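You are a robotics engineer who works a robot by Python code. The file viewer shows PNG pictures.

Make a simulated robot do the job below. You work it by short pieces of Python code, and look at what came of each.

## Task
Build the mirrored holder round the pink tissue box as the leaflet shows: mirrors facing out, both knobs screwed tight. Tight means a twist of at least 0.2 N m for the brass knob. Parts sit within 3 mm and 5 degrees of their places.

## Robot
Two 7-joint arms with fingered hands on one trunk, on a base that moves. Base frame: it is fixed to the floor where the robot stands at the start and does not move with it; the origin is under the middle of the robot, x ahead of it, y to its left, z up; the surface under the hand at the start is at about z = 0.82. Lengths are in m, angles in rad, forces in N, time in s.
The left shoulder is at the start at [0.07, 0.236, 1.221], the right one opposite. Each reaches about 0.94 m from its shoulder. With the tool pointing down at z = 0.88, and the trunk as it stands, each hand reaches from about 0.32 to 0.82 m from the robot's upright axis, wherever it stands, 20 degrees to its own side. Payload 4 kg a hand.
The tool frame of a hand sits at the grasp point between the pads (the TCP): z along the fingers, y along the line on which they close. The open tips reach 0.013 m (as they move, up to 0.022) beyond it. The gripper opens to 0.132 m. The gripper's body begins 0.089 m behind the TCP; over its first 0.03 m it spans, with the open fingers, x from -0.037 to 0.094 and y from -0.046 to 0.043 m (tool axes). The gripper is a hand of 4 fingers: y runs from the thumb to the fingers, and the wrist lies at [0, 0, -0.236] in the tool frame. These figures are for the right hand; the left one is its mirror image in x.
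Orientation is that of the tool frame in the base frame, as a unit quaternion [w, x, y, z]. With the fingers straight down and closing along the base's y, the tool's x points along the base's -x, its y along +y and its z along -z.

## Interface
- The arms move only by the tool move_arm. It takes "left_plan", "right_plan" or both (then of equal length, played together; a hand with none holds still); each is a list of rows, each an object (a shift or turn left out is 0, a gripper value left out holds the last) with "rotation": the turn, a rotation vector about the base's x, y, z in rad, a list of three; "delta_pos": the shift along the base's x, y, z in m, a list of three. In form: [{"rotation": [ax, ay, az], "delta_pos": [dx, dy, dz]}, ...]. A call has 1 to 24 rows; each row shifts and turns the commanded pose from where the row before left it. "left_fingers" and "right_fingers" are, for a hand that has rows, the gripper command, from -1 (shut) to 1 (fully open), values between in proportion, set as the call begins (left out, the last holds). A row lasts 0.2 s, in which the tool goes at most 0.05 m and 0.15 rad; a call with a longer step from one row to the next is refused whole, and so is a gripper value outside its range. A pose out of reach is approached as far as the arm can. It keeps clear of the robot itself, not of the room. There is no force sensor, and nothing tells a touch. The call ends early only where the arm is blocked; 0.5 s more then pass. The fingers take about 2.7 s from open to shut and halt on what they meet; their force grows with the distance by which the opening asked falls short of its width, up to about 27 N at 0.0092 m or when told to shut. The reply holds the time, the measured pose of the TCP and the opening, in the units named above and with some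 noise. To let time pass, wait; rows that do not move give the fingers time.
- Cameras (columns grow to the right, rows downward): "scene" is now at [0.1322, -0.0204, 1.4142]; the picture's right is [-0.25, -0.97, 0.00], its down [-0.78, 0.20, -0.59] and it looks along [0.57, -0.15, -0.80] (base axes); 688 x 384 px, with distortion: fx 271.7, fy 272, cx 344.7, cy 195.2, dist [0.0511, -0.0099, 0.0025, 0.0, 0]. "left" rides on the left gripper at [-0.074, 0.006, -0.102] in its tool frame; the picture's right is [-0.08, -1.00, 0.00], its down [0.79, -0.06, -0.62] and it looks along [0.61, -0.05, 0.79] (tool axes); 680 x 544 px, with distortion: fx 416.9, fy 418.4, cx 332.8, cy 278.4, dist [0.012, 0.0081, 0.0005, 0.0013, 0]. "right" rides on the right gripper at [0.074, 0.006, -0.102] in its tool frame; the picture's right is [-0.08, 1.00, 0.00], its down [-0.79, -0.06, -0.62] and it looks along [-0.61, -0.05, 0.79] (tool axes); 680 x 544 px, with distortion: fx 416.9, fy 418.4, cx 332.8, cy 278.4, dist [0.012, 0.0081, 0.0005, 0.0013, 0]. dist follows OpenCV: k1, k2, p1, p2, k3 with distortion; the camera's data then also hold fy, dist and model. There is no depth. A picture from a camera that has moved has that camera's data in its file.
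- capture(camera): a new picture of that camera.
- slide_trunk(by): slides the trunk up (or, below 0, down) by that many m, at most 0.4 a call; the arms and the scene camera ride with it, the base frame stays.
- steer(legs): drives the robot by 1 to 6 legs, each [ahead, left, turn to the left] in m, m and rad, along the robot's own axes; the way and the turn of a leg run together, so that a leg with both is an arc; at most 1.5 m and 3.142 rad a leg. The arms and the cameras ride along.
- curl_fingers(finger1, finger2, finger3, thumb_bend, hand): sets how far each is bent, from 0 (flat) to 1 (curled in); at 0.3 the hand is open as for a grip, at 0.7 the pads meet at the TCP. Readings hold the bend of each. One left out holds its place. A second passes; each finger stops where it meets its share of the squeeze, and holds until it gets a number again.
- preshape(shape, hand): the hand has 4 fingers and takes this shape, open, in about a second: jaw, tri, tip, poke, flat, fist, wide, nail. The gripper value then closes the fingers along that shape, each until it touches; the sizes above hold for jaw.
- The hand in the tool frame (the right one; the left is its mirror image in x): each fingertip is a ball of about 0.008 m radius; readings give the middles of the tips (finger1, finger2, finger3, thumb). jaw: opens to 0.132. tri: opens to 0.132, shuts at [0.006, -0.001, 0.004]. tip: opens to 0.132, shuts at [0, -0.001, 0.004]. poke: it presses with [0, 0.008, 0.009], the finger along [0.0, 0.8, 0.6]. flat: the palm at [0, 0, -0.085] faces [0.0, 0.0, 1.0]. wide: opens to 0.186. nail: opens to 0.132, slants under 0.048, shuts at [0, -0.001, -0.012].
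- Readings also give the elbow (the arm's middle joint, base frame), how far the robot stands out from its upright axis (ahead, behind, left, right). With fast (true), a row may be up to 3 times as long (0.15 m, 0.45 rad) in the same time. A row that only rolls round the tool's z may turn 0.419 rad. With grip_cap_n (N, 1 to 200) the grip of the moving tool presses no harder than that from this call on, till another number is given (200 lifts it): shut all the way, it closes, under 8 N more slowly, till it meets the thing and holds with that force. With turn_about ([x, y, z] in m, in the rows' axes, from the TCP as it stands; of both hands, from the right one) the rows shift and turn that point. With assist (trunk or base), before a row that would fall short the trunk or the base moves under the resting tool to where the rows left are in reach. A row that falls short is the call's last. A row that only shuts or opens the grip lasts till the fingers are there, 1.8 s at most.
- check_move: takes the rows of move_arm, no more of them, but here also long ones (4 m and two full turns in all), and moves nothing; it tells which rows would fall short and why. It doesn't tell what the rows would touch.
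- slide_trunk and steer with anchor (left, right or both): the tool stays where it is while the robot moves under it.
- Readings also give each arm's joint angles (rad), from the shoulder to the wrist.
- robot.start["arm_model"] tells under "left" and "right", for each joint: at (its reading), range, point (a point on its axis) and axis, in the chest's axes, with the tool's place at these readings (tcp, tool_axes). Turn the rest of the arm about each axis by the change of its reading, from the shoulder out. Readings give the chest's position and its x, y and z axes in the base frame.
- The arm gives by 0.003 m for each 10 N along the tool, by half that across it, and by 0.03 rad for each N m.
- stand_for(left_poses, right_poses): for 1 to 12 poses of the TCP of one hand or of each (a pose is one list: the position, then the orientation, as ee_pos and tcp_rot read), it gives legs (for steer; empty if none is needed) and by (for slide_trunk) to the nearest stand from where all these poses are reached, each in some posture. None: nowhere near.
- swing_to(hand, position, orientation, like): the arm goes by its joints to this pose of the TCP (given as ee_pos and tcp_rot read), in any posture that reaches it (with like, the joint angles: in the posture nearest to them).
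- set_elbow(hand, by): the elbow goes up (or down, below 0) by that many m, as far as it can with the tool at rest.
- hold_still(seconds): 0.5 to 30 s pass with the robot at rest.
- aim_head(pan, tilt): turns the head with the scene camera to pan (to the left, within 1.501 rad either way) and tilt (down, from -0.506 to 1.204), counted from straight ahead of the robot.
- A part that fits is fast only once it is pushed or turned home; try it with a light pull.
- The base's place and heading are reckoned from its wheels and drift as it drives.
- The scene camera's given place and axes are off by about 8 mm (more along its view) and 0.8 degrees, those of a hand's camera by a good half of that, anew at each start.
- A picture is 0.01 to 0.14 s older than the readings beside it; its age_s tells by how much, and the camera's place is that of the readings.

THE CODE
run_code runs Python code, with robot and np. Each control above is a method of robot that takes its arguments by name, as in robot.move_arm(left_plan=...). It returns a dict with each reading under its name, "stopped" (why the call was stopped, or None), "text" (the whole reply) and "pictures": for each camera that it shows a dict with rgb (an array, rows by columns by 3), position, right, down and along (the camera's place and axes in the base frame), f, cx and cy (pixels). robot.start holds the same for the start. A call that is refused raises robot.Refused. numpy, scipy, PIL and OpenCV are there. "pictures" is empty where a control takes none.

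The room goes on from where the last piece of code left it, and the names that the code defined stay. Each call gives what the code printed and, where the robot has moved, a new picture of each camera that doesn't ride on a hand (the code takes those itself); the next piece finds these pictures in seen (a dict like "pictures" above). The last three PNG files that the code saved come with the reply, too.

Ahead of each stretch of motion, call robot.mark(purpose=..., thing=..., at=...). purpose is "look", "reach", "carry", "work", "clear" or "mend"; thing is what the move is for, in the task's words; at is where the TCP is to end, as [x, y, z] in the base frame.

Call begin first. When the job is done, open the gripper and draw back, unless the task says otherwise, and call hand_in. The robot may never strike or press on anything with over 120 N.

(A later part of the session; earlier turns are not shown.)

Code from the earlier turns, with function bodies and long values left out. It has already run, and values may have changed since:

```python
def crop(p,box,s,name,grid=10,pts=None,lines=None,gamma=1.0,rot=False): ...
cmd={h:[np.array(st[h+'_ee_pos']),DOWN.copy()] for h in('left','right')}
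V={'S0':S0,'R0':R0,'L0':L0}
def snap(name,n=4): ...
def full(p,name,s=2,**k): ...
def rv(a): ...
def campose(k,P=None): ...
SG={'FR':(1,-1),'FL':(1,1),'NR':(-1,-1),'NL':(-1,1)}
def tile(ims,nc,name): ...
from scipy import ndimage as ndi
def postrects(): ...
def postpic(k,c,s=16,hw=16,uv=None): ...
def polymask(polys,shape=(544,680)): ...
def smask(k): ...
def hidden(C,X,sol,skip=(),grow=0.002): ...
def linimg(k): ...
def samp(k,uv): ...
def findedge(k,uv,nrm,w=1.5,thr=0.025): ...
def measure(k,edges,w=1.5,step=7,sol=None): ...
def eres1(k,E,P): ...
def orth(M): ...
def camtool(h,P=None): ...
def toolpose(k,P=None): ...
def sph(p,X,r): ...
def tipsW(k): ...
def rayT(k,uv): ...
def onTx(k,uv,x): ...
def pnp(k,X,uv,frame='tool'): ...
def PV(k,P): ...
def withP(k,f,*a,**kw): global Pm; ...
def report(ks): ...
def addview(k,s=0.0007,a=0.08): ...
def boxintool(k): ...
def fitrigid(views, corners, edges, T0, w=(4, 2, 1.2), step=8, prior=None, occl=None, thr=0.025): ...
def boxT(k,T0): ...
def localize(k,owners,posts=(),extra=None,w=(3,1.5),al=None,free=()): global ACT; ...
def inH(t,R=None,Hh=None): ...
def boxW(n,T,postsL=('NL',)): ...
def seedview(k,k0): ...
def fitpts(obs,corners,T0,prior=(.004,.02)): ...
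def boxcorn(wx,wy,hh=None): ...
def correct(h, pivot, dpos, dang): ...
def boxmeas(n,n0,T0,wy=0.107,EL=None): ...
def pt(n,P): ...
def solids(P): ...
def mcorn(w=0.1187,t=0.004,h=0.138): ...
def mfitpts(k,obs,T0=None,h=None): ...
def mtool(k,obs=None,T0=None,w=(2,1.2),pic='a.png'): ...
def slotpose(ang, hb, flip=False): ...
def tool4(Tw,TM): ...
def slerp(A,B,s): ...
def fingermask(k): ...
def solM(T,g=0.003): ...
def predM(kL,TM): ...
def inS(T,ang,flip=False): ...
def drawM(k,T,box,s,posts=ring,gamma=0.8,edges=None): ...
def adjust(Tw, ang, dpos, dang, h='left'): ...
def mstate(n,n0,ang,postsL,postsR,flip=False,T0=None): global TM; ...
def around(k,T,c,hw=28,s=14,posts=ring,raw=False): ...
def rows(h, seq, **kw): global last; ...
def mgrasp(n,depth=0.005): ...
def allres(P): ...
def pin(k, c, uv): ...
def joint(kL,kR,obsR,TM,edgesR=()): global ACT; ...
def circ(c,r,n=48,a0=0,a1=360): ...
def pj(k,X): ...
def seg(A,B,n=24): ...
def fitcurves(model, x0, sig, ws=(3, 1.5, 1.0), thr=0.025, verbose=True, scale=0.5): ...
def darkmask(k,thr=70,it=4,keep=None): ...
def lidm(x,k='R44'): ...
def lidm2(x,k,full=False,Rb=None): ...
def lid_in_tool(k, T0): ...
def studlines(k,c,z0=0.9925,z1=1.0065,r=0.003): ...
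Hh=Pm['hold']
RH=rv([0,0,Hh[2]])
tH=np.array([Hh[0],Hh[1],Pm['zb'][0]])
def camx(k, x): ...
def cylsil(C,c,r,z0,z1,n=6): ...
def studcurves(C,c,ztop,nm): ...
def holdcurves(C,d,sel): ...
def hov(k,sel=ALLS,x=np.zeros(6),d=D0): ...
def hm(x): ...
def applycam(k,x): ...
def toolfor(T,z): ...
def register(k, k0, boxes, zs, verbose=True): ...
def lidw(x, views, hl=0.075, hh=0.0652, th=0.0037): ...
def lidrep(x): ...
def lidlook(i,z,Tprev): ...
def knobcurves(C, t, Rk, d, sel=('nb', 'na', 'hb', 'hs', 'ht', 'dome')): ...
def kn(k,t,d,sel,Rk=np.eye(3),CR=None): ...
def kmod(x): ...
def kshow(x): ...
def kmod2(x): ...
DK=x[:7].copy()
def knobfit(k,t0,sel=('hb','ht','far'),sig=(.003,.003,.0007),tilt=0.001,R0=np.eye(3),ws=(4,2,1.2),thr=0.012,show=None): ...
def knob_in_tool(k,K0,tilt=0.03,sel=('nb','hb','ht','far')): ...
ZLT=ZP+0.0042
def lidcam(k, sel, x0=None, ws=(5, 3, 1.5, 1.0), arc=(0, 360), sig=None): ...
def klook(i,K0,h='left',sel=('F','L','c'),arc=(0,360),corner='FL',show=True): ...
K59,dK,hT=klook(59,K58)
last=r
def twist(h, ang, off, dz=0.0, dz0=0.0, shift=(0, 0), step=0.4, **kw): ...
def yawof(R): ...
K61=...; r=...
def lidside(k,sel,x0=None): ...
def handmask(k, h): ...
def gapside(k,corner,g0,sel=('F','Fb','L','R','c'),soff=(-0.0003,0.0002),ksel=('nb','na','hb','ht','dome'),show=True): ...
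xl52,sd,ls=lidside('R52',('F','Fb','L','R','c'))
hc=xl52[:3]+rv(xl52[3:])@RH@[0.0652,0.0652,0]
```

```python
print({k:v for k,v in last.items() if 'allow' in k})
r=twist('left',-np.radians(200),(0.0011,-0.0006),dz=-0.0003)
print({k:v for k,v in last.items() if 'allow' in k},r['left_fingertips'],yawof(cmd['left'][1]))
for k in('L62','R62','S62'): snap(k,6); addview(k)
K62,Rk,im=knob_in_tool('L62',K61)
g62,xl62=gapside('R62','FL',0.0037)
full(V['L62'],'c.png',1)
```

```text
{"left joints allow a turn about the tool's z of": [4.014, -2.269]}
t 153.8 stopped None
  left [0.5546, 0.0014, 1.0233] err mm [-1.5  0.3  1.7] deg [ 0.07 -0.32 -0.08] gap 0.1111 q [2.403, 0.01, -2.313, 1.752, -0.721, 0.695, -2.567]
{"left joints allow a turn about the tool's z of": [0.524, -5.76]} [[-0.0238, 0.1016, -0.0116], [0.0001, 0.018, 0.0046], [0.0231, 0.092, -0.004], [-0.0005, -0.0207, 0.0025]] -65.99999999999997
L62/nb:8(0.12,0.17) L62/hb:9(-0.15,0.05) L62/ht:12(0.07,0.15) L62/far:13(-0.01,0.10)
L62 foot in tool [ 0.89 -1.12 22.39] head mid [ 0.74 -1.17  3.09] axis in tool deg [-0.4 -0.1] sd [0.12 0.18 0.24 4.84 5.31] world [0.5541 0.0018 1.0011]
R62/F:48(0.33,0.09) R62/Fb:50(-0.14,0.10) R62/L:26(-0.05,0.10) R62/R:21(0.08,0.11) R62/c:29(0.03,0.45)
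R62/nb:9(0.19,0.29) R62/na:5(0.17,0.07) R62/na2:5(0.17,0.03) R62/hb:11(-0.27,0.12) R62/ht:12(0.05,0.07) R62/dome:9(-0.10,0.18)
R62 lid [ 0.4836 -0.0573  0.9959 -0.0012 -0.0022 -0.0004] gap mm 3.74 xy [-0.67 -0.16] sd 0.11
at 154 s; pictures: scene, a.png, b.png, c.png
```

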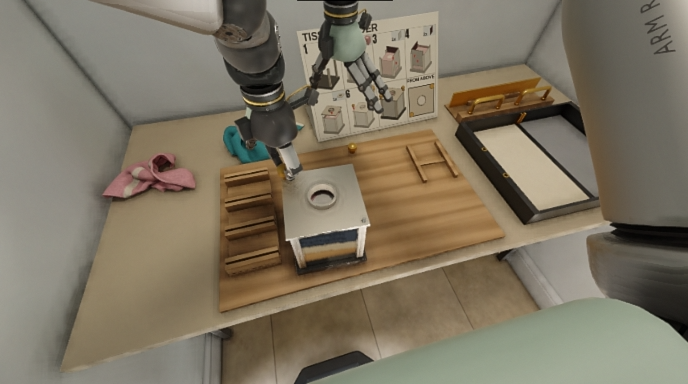

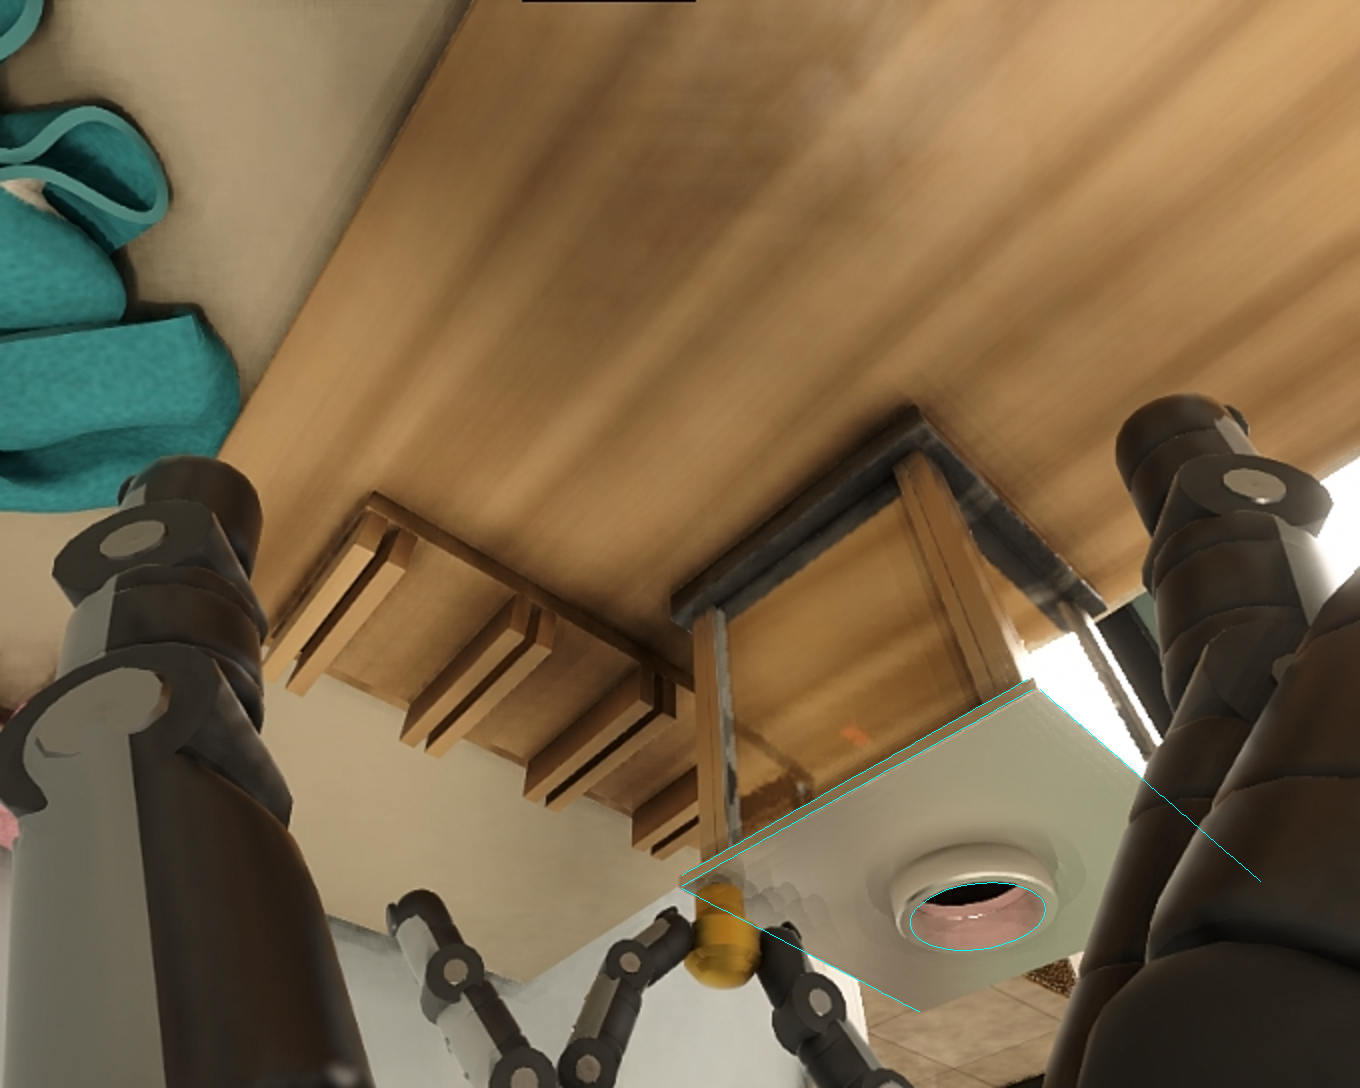

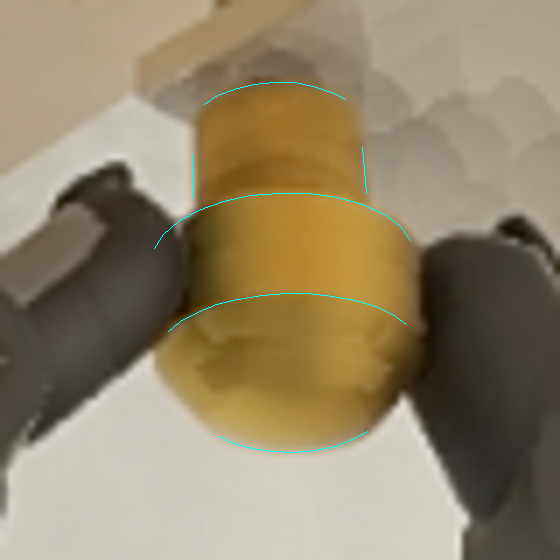

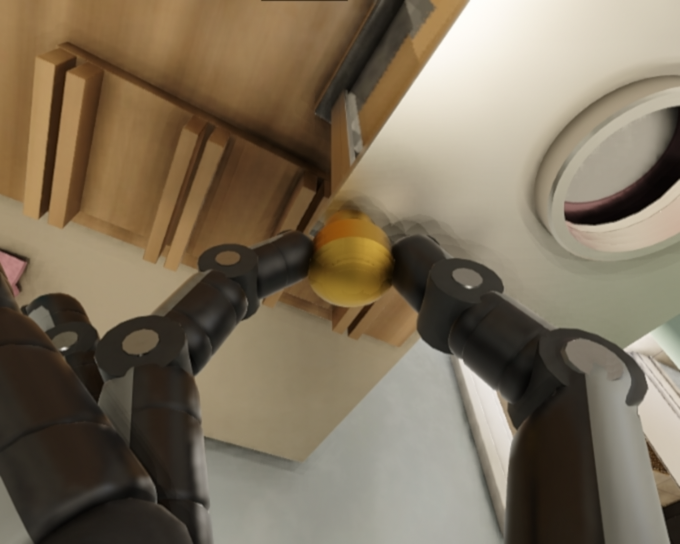

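```python
r=robot.curl_fingers(finger2=0.57,thumb_bend=0.56,hand='left'); last=r
print(r['clock'],r['left_bend'],r['left_fingertips'])
tips=np.array(r['left_fingertips'])
snap('L63',3); addview('L63'); K63,Rk,im=knob_in_tool('L63',K62,tilt=0.003); ims=[im]
if tips[1,1]>0.023 and tips[3,1]<-0.025:
    r=twist('left',np.radians(166),(0.0,0.0),shift=(cmd['left'][1]@[0.0011,-0.0006,0])[:2])
    snap('L64',3); addview('L64'); K64,Rk,im=knob_in_tool('L64',K62,tilt=0.003); ims.append(im)
    print({k:v for k,v in last.items() if 'allow' in k},r['left_fingertips'],cmd['left'][0])
tile(ims,2,'a.png')
```

```text
155.1 [0.01, 0.56, 0.07, 0.56] [[-0.0225, 0.1034, -0.0126], [-0.0001, 0.0312, 0.0053], [0.0236, 0.0959, -0.0059], [-0.0002, -0.0332, 0.0044]]
L63/nb:7(0.29,0.39) L63/hb:11(-0.13,0.06) L63/ht:13(-0.01,0.15) L63/far:15(-0.10,0.06)
L63 foot in tool [ 0.43 -2.52 21.58] head mid [ 0.41 -2.42  2.28] axis in tool deg [-0.1  0.3] sd [0.11 0.15 0.24 2.55 2.63] world [0.5538 0.0005 1.0012]
t 157.5 stopped None
  left [0.5549, 0.0026, 1.024] err mm [-0.2  0.7  2.4] deg [0.15 0.18 0.23] gap 0.1245 q [2.138, 0.15, -1.953, 1.682, -1.22, 0.524, 0.122]
L64/nb:3(-0.14,0.37) L64/hb:3(-0.29,0.15) L64/ht:4(0.17,0.48) L64/far:4(0.07,0.23)
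L64 foot in tool [ 0.3  -1.21 22.24] head mid [ 0.32 -1.14  2.94] axis in tool deg [0.1 0.2] sd [0.1  0.19 0.29 2.51 2.82] world [0.556  0.0026 1.0016]
{"left joints allow a turn about the tool's z of": [3.491, -2.967]} [[-0.0225, 0.1034, -0.0126], [-0.0001, 0.0312, 0.0053], [0.0229, 0.0965, -0.0061], [-0.0002, -0.0332, 0.0044]] [0.5551 0.0019 1.0216]
at 158 s; pictures: scene, t.png, a.png
```

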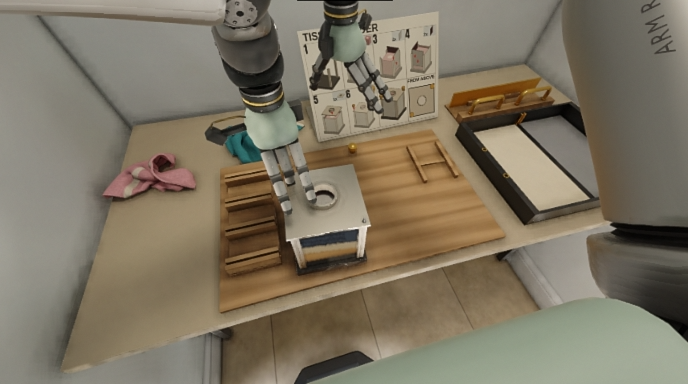

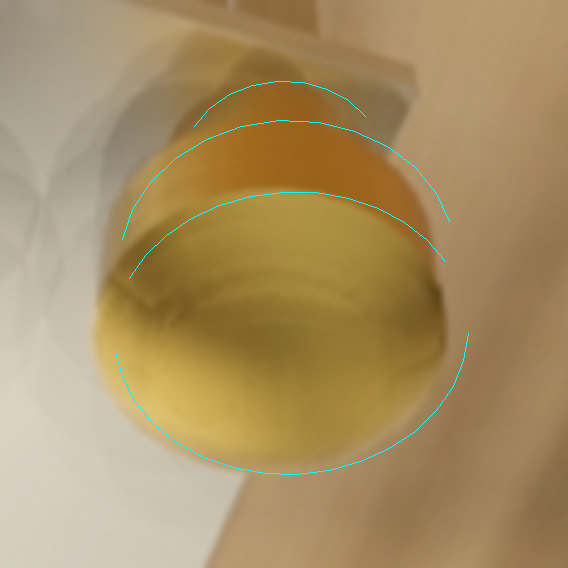

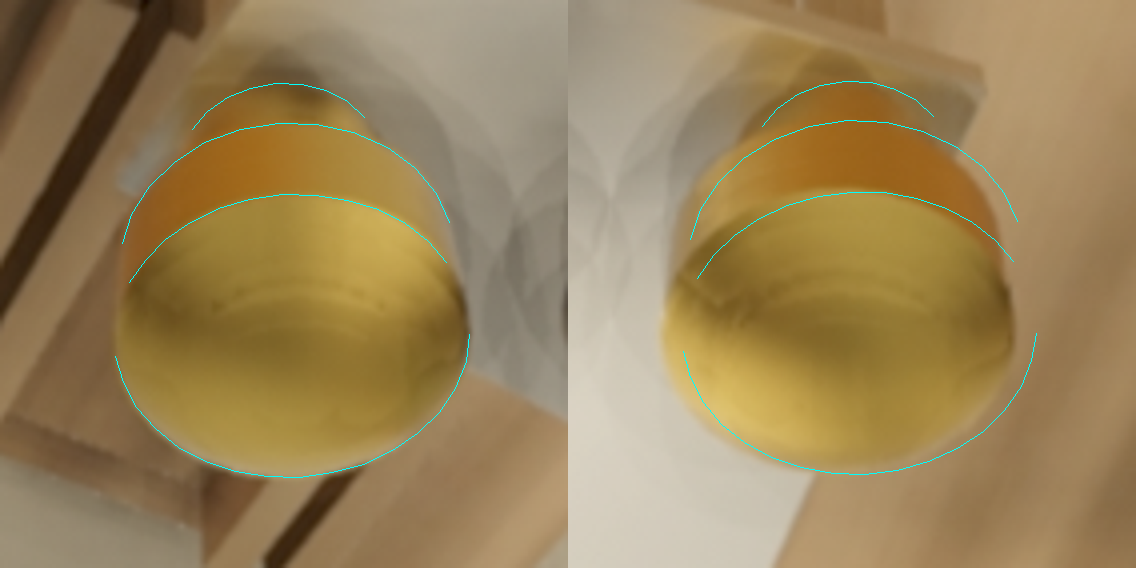

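```python
tp,Rp=toolpose('L64'); t,Rk,sd,im=knobfit('L64',tp+Rp@[0.0005,0.0005,0.0222],sel=('nb','hb','ht','far'),sig=(.002,.002,.0007),tilt=0.003,ws=(3,2,1.2)); print((t-tp)@Rp*1000)
r=twist('left',np.radians(160),(0.0,0.0),shift=(-0.001,-0.0008),dz0=0.0006)
print({k:v for k,v in last.items() if 'allow' in k},yawof(cmd['left'][1]))
def knob_tool2(k,K0=(0.0004,-0.0008,0.0225)):
    tp,Rp=toolpose(k); best=None
    for dy in(-0.0015,0,0.0015):
        f=lambda x:kn(k,x[:3],DK,('nb','hb','ht','far'))
        x,sd=fitcurves(f,tp+Rp@(np.array(K0)+[0,dy,0]),[.002,.002,.0008],ws=(4,2,1.2),thr=0.012,verbose=False)
        sc=0
        for n,_,uv in f(x):
            tg=np.gradient(uv,axis=0); tg/=np.linalg.norm(tg,axis=1)[:,None]; d,g=findedge(k,uv,np.c_[-tg[:,1],tg[:,0]],1.0,0.012); sc+=(g&(abs(d)<0.5)).sum()
        if best is None or sc>best[0]: best=(sc,x)
    K=(best[1]-tp)@Rp; u,v=pj(k,best[1]+[0,0,0.017])[0]
    print(k,'score',best[0],'foot in tool',np.round(K*1000,2))
    return K,crop(V[k],(u-90,v-70,u+90,v+70),4,'t.png',grid=0,gamma=0.75,lines=[m[2] for m in kn(k,best[1],DK,('nb','hb','ht','far'))])
snap('L65',3); addview('L65'); K65,im=knob_tool2('L65'); im.save('a.png')
```

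```text
L64/nb:8(0.33,0.38) L64/hb:12(0.01,0.17) L64/ht:12(-0.04,0.04) L64/far:14(0.02,0.20)
[ 0.2834  0.3677 22.1606]
t 159.6 stopped None
  left [0.5534, 0.0029, 1.0237] err mm [-0.7  1.8  1.5] deg [0.   0.   0.18] gap 0.1245 q [2.108, 0.157, -1.909, 1.672, -1.269, 0.501, 2.901]
{"left joints allow a turn about the tool's z of": [6.283, -0.175]} -99.99999999999999
L65 score 45 foot in tool [-0.65 -0.71 22.75]
at 160 s; pictures: scene, t.png, a.png
```

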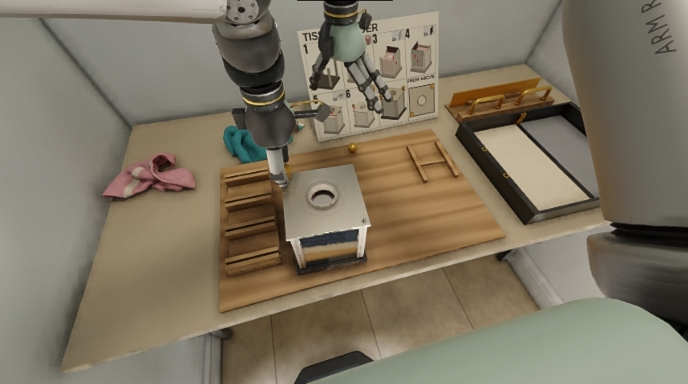

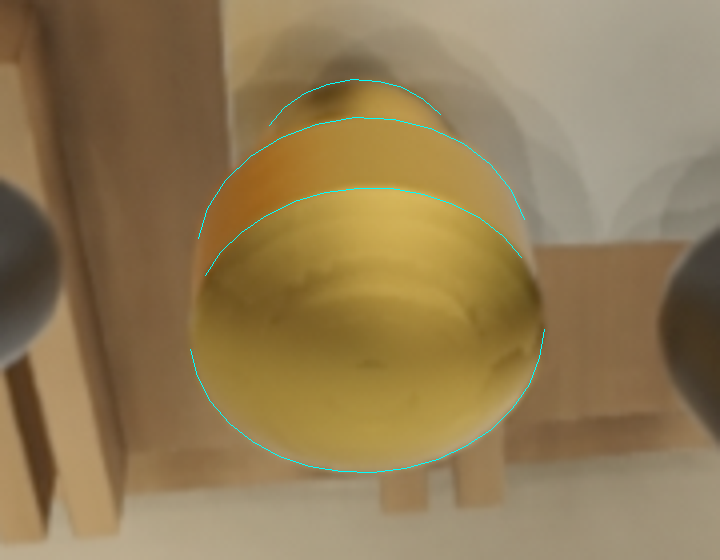

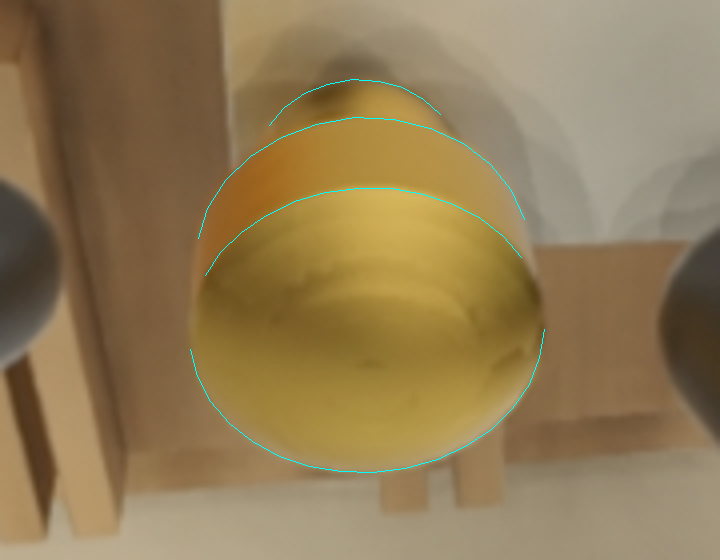

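```python
r=robot.curl_fingers(finger2=0.75,thumb_bend=0.75,hand='left'); last=r
print(r['clock'],r['left_bend'],r['left_fingertips'])
tips=np.array(r['left_fingertips'])
if tips[1,1]-tips[3,1]<0.043:
    r=twist('left',-np.radians(336),(0.0,0.0),dz=-0.0009,step=0.415)
    print({k:v for k,v in last.items() if 'allow' in k},r['left_fingertips'],yawof(cmd['left'][1]))
    for k in('L66','R66'): snap(k,6); addview(k)
    K66,im=knob_tool2('L66'); im.save('c.png')
    g66,xl66=gapside('R66','FL',0.0028)
```

```text
160.9 [0.0, 0.62, 0.04, 0.66] [[-0.0225, 0.1034, -0.0126], [-0.0002, 0.0211, 0.005], [0.0238, 0.0995, -0.0089], [-0.0005, -0.0183, 0.0048]]
t 164.5 stopped None
  left [0.5519, 0.0006, 1.0232] err mm [-2.2 -0.5  1.9] deg [0.   0.   0.13] gap 0.1103 q [2.426, -0.002, -2.344, 1.766, -0.665, 0.705, -2.709]
{"left joints allow a turn about the tool's z of": [0.349, -5.934]} [[-0.0225, 0.1034, -0.0126], [-0.0002, 0.0211, 0.005], [0.0235, 0.0978, -0.0076], [-0.0005, -0.0183, 0.0048]] -75.99999999999999
L66 score 36 foot in tool [-0.52  1.53 22.66]
R66/F:49(0.25,0.07) R66/Fb:50(-0.14,0.12) R66/L:27(-0.02,0.09) R66/R:21(0.07,0.14) R66/c:30(0.10,0.27)
R66/nb:7(0.25,0.07) R66/na:5(0.17,0.05) R66/na2:5(0.30,0.03) R66/hb:11(-0.33,0.17) R66/ht:10(-0.04,0.06) R66/dome:9(0.04,0.27)
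R66 lid [ 0.4841 -0.0574  0.9957 -0.0012 -0.0015 -0.0008] gap mm 2.81 xy [-0.7  -0.16] sd 0.12
at 165 s; pictures: scene, t.png, a.png, b.png
```

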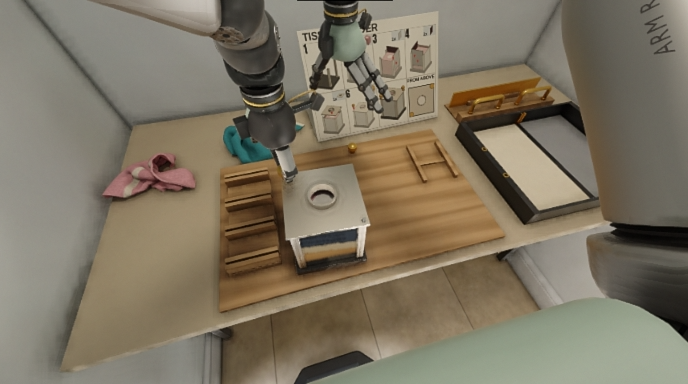

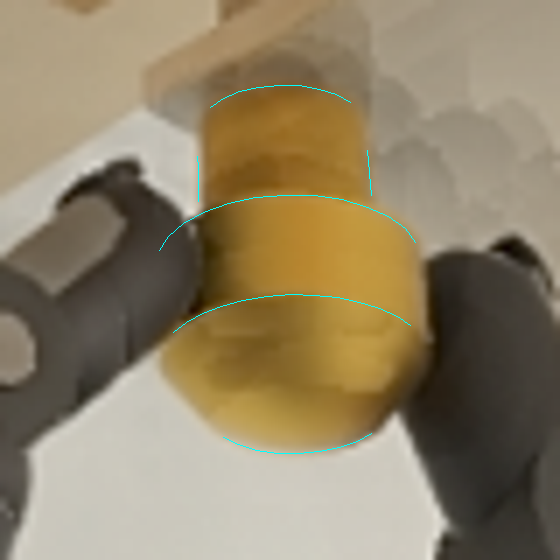

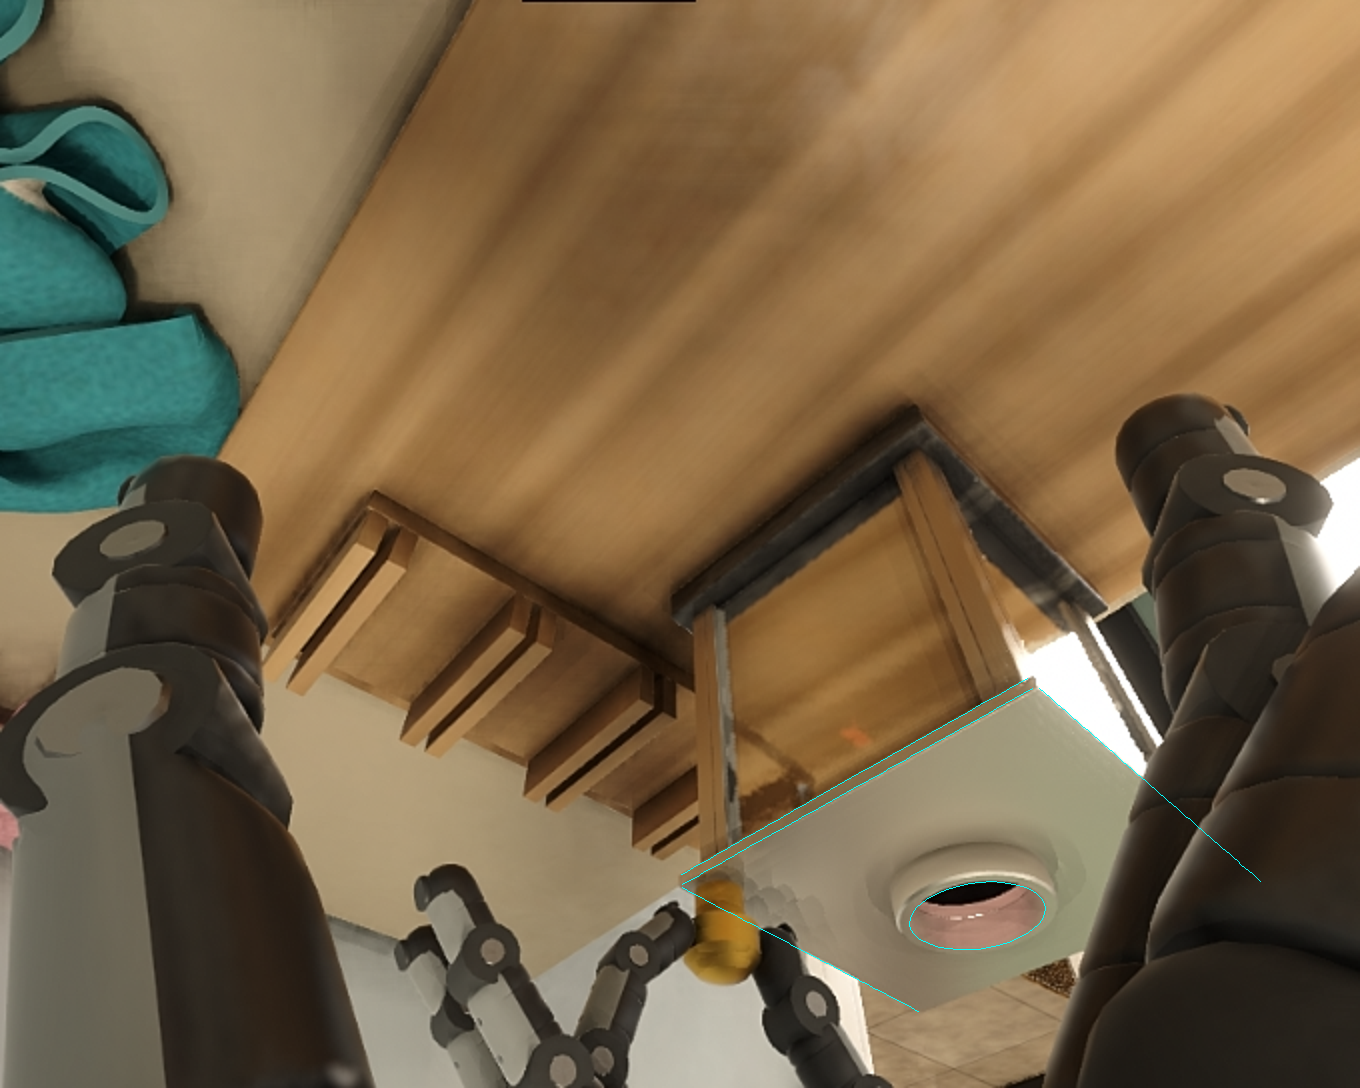

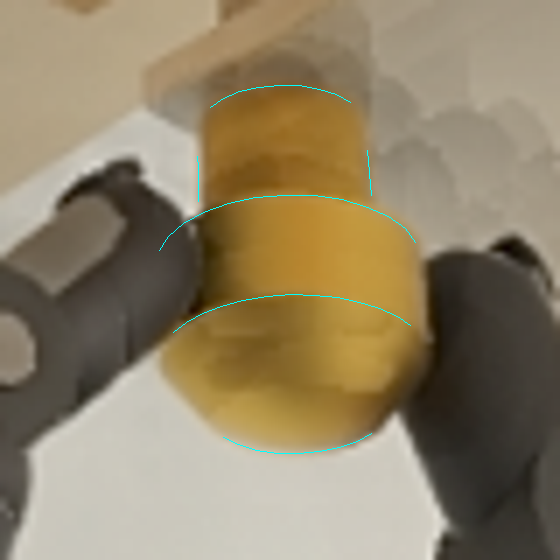

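```python
CAX={'left':np.array([-0.0003,-0.0006])}
def windback(h,ang,i,zt=0.0228,openb=(0.585,0.575)):
    global last
    r=robot.curl_fingers(finger2=openb[0],thumb_bend=openb[1],hand=h); last=r
    tips=np.array(r[h+'_fingertips']); print(r['clock'],r[h+'_bend'],r[h+'_fingertips'])
    assert tips[1,1]-tips[3,1]>0.052
    k=h[0].upper()+str(i); snap(k,3); addview(k); K,im=knob_tool2(k)
    e=(cmd[h][1]@np.r_[K[:2]-CAX[h],0])[:2]; print('off axis (world mm)',np.round(e*1000,2))
    return K,e,im
K,e,im=windback('left',0,67)
r=twist('left',np.radians(339),(0,0),shift=np.clip(0.5*e,-0.001,0.001),dz0=0.0228-K[2],step=0.415)
print({k:v for k,v in last.items() if 'allow' in k},yawof(cmd['left'][1]))
snap('L68',3); addview('L68'); K68,im2=knob_tool2('L68'); print((cmd['left'][1]@np.r_[K68[:2]-CAX['left'],0])[:2]*1000)
tile([im,im2],2,'a.png')
```

```text
165.4 [0.0, 0.58, 0.04, 0.57] [[-0.0225, 0.1034, -0.0126], [-0.0004, 0.0283, 0.0048], [0.0235, 0.0978, -0.0076], [-0.0004, -0.031, 0.0025]]
L67 score 45 foot in tool [-1.26  0.18 22.32]
off axis (world mm) [ 0.99 -0.74]
t 169.0 stopped None
  left [0.5531, 0.0017, 1.0227] err mm [-1.5  1.   0.9] deg [-0.1  -0.24  0.19] gap 0.1226 q [2.122, 0.157, -1.927, 1.688, -1.244, 0.501, 2.969]
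{"left joints allow a turn about the tool's z of": [6.283, 0.0]} -97.00000000000003
L68 score 44 foot in tool [-0.89 -0.04 22.65]
[ 0.4883 -0.6552]
at 169 s; pictures: scene, t.png, a.png
```

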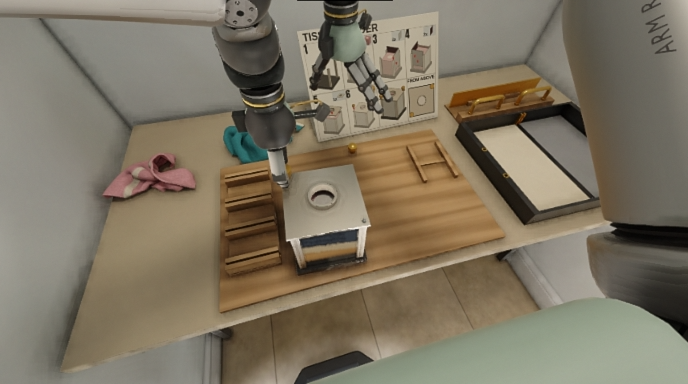

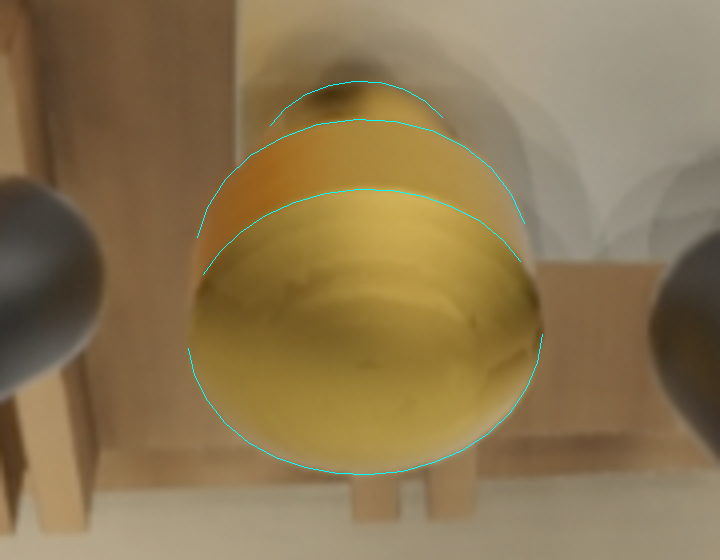

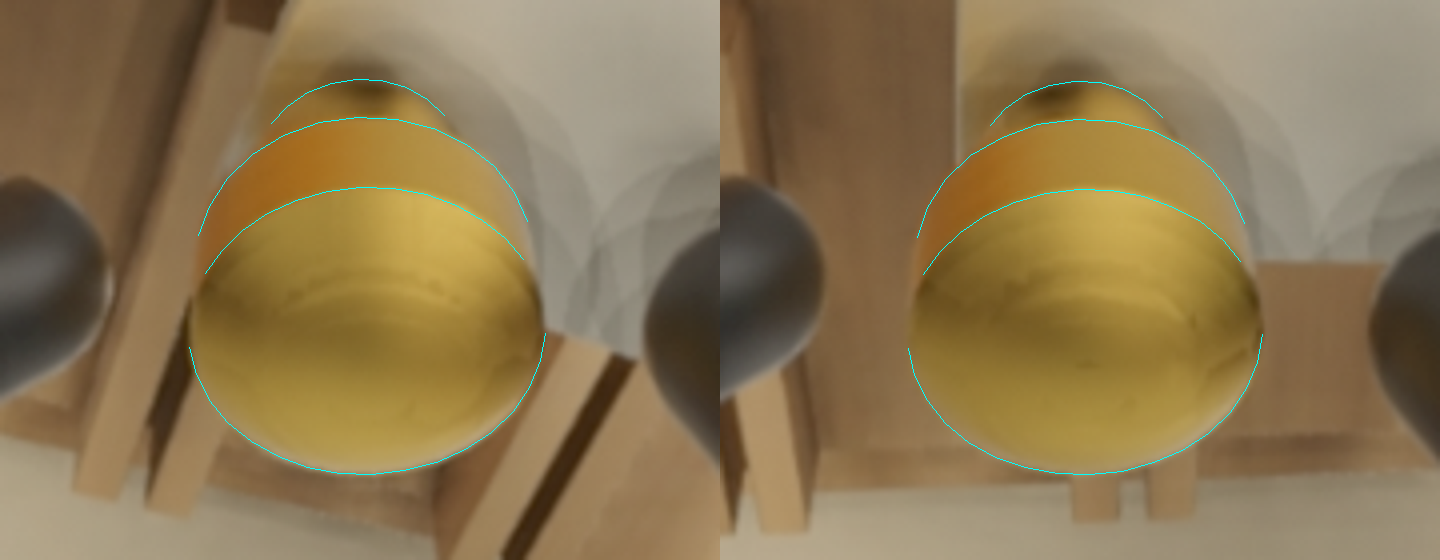

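```python
def stroke(h,ang,i,g0,shift=(0,0),thumb=0.642,obs='R',corner='FL',**kw):
    global last
    r=robot.curl_fingers(finger2=0.72,thumb_bend=thumb,hand=h); last=r
    tips=np.array(r[h+'_fingertips']); print(r['clock'],r[h+'_bend'],r[h+'_fingertips'])
    assert tips[1,1]-tips[3,1]<0.044
    r=twist(h,-np.radians(ang),(0.0,0.0),dz=-ang/360*0.001,step=0.415,shift=shift)
    print({k:v for k,v in last.items() if 'allow' in k},r[h+'_fingertips'],yawof(cmd[h][1]))
    k=h[0].upper()+str(i); ko=obs+str(i)
    for q in(k,ko): snap(q,6); addview(q)
    K,im=knob_tool2(k); im.save('c.png')
    g,xl=gapside(ko,corner,g0,**kw); return K,g,xl
K69,g69,xl69=stroke('left',345,69,0.00185,shift=(0.0003,-0.0004))
```

```text
170.3 [0.0, 0.62, 0.04, 0.65] [[-0.0225, 0.1034, -0.0126], [0.0001, 0.0194, 0.0076], [0.0228, 0.0991, -0.0095], [0.0005, -0.02, 0.0049]]
t 173.9 stopped None
  left [0.5518, 0.001, 1.0216] err mm [-3.1  0.7  0.8] deg [ 0.    0.   -0.21] gap 0.1109 q [2.449, -0.028, -2.386, 1.77, -0.597, 0.716, -2.787]
{"left joints allow a turn about the tool's z of": [0.349, -6.109]} [[-0.0225, 0.1034, -0.0126], [0.0, 0.0213, 0.0069], [0.0228, 0.0991, -0.0095], [0.0, -0.02, 0.0034]] -82.00000000000003
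L69 score 40 foot in tool [-0.42  0.64 21.97]
R69/F:47(0.31,0.10) R69/Fb:50(-0.17,0.12) R69/L:29(-0.04,0.07) R69/R:21(0.10,0.15) R69/c:28(0.12,0.27)
R69/nb:6(0.08,0.16) R69/na:5(-0.07,0.15) R69/na2:4(0.25,0.08) R69/hb:10(-0.26,0.14) R69/ht:11(0.03,0.08) R69/dome:9(-0.01,0.15)
R69 lid [ 0.4836 -0.0569  0.9962 -0.0012 -0.0018 -0.0003] gap mm 1.68 xy [-0.48  0.03] sd 0.11
at 174 s; pictures: scene, t.png, a.png, b.png
```

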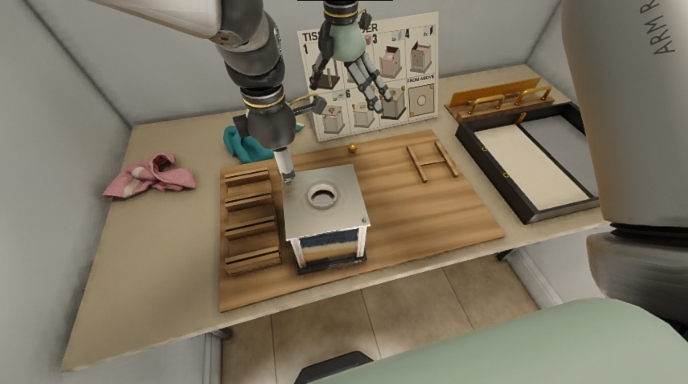

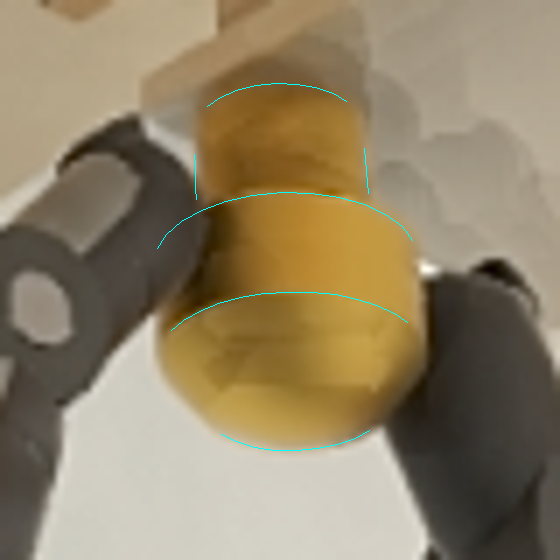

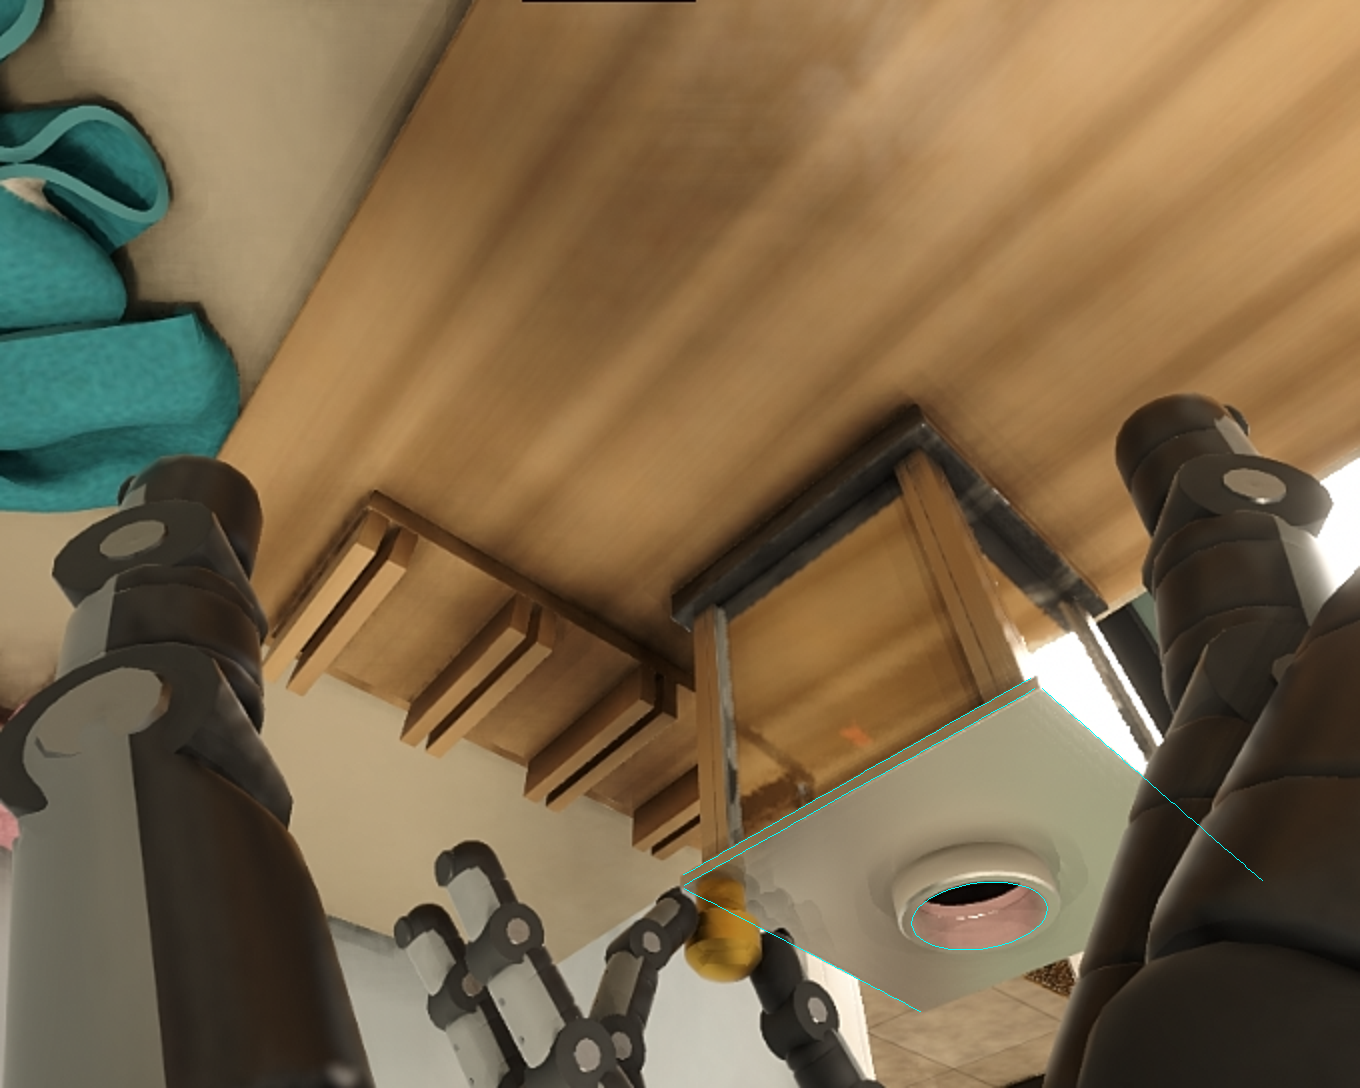

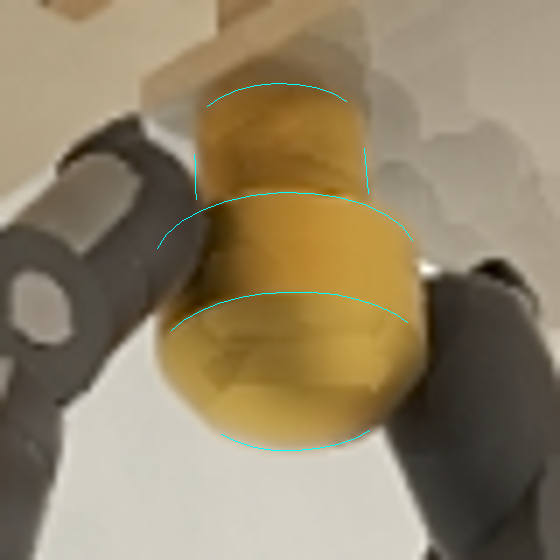

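```python
K,e,im=windback('left',0,70)
r=twist('left',np.radians(345),(0,0),shift=np.clip(0.4*e,-0.001,0.001),dz0=0.0238-K[2],step=0.415)
print({k:v for k,v in last.items() if 'allow' in k},yawof(cmd['left'][1]))
snap('L71',3); addview('L71'); K71,im2=knob_tool2('L71',(0,-0.0005,0.0235)); e=(cmd['left'][1]@np.r_[K71[:2]-CAX['left'],0])[:2]; print(e*1000)
if np.linalg.norm(e)<0.002 and 0.0225<K71[2]<0.0252:
    K72,g72,xl72=stroke('left',345,72,0.0008,shift=np.clip(0.4*e,-0.001,0.001))
```

```text
175.2 [0.0, 0.58, 0.05, 0.57] [[-0.0225, 0.1034, -0.0126], [0.0005, 0.0274, 0.0049], [0.0235, 0.098, -0.0086], [-0.0003, -0.0318, 0.0031]]
L70 score 45 foot in tool [ 0.54 -0.76 21.99]
off axis (world mm) [-0.28  0.81]
t 178.9 stopped None
  left [0.5531, 0.001, 1.0246] err mm [-1.7  0.4  2. ] deg [-0.08  0.09  0.11] gap 0.1224 q [2.086, 0.164, -1.885, 1.669, -1.295, 0.482, 2.943]
{"left joints allow a turn about the tool's z of": [6.283, 0.0]} -97.00000000000003
L71 score 44 foot in tool [-0.97 -0.8  23.58]
[-0.2821 -0.6371]
180.1 [0.0, 0.62, 0.05, 0.65] [[-0.0225, 0.1034, -0.0126], [-0.0001, 0.0213, 0.007], [0.0232, 0.0975, -0.0077], [-0.0007, -0.0193, 0.0043]]
t 183.7 stopped None
  left [0.5504, 0.0008, 1.0222] err mm [-4.3  0.4  0.5] deg [0.08 0.09 0.03] gap 0.1106 q [2.443, -0.023, -2.375, 1.768, -0.614, 0.716, -2.791]
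{"left joints allow a turn about the tool's z of": [0.349, -6.109]} [[-0.0225, 0.1034, -0.0126], [-0.0001, 0.0213, 0.007], [0.023, 0.0997, -0.0085], [-0.0002, -0.0191, 0.0047]] -82.00000000000003
L72 score 44 foot in tool [-0.52  1.16 23.54]
R72/F:49(0.32,0.08) R72/Fb:50(-0.16,0.11) R72/L:29(-0.06,0.09) R72/R:21(0.05,0.12) R72/c:29(0.08,0.32)
R72/nb:5(-0.07,0.13) R72/na:5(0.05,0.14) R72/na2:4(0.16,0.13) R72/hb:10(-0.18,0.16) R72/ht:10(0.03,0.04) R72/dome:9(-0.03,0.12)
R72 lid [ 0.4836 -0.0569  0.9962 -0.0013 -0.0018 -0.0008] gap mm 0.69 xy [-0.52 -0.02] sd 0.12
at 184 s; pictures: scene, t.png, a.png, b.png
```

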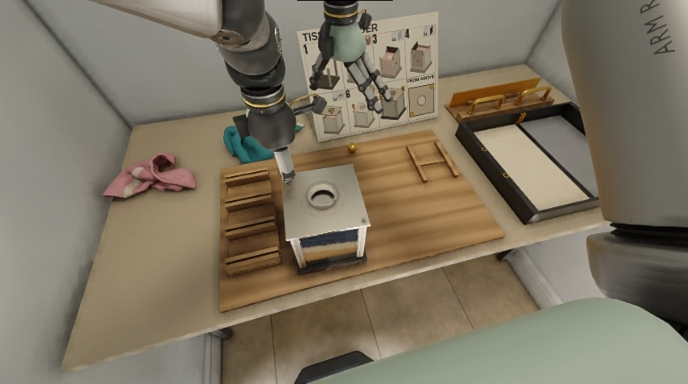

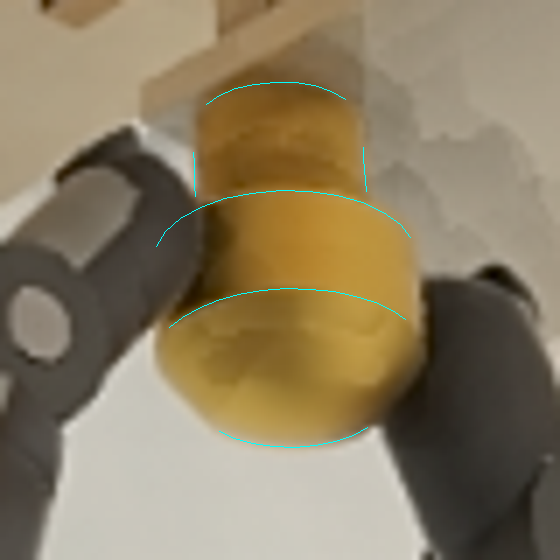

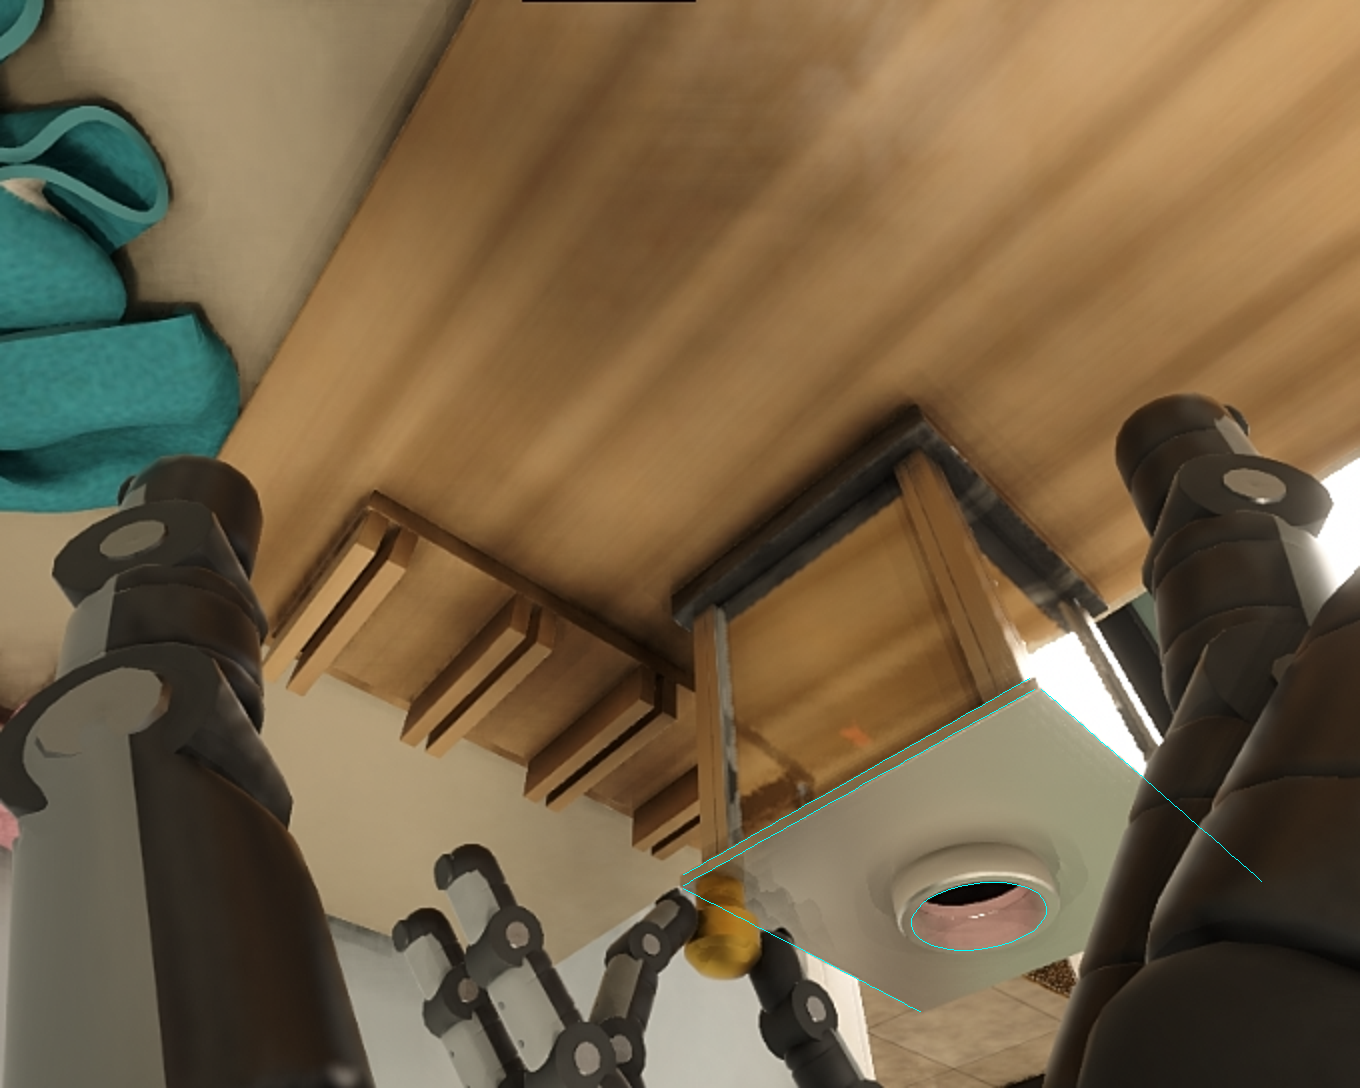

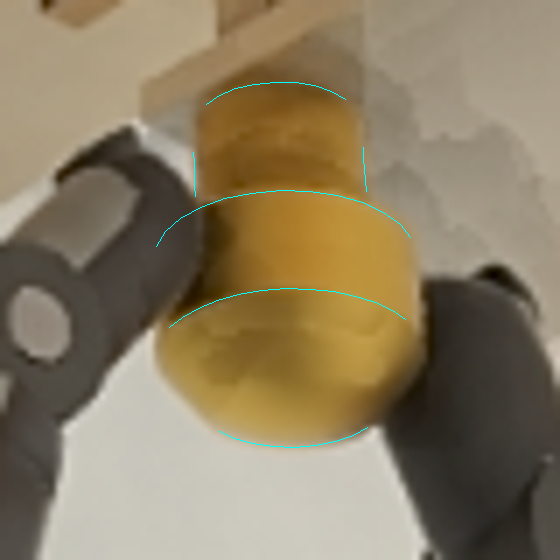

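```python
K,e,im=windback('left',0,73)
r=twist('left',np.radians(345),(0,0),shift=np.clip(0.4*e,-0.001,0.001),dz0=0.0238-K[2],step=0.415)
snap('L74',3); addview('L74'); K74,im2=knob_tool2('L74',(0,-0.0005,0.0235)); e=(cmd['left'][1]@np.r_[K74[:2]-CAX['left'],0])[:2]; print(e*1000)
if np.linalg.norm(e)<0.002 and 0.0225<K74[2]<0.0252:
    K75,g75,xl75=stroke('left',305,75,0.0,shift=np.clip(0.4*e,-0.001,0.001))
    tile([crop(V[q],(200,190,500,330),4,'t.png',grid=10,gamma=0.7) for q in('L72','L75')],1,'c.png')
```

```text
184.6 [0.0, 0.58, 0.03, 0.57] [[-0.0225, 0.1034, -0.0126], [-0.0007, 0.0276, 0.0065], [0.023, 0.1001, -0.0095], [0.0003, -0.0303, 0.0042]]
L73 score 12 foot in tool [ 1.12 -0.86 23.91]
off axis (world mm) [-0.45  1.37]
t 188.3 stopped None
  left [0.5524, 0.0016, 1.0223] err mm [-2.1  0.7  0.7] deg [ 0.08 -0.09  0.27] gap 0.1222 q [2.089, 0.164, -1.89, 1.676, -1.288, 0.48, 2.95]
L74 score 44 foot in tool [-0.9  -0.25 23.28]
[ 0.2757 -0.6407]
189.6 [0.0, 0.62, 0.03, 0.64] [[-0.0225, 0.1034, -0.0126], [0.0, 0.0205, 0.0059], [0.023, 0.1001, -0.0095], [-0.0001, -0.0199, 0.0034]]
t 192.9 stopped None
  left [0.5526, 0.002, 1.0205] err mm [-2.   1.3 -0.2] deg [ 0.13 -0.3   0.06] gap 0.1124 q [2.374, 0.033, -2.274, 1.756, -0.78, 0.672, -2.168]
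{"left joints allow a turn about the tool's z of": [1.047, -5.411]} [[-0.0225, 0.1034, -0.0126], [0.0, 0.0205, 0.0059], [0.023, 0.1001, -0.0095], [0.0008, -0.0214, 0.0036]] -42.000000000000014
L75 score 40 foot in tool [-0.8  -0.04 22.97]
R75/F:50(0.31,0.11) R75/Fb:50(-0.15,0.15) R75/L:18(-0.03,0.09) R75/R:22(0.09,0.10) R75/c:30(0.17,0.29)
R75/nb:4(-0.07,0.03) R75/na:5(0.00,0.15) R75/na2:5(0.05,0.03) R75/hb:13(-0.15,0.07) R75/ht:11(0.06,0.05) R75/dome:9(-0.13,0.09)
R75 lid [ 0.4834 -0.0568  0.9962 -0.0013 -0.0018 -0.0018] gap mm 0.30 xy [-0.47  0.01] sd 0.12
at 193 s; pictures: scene, b.png, t.png, c.png
```

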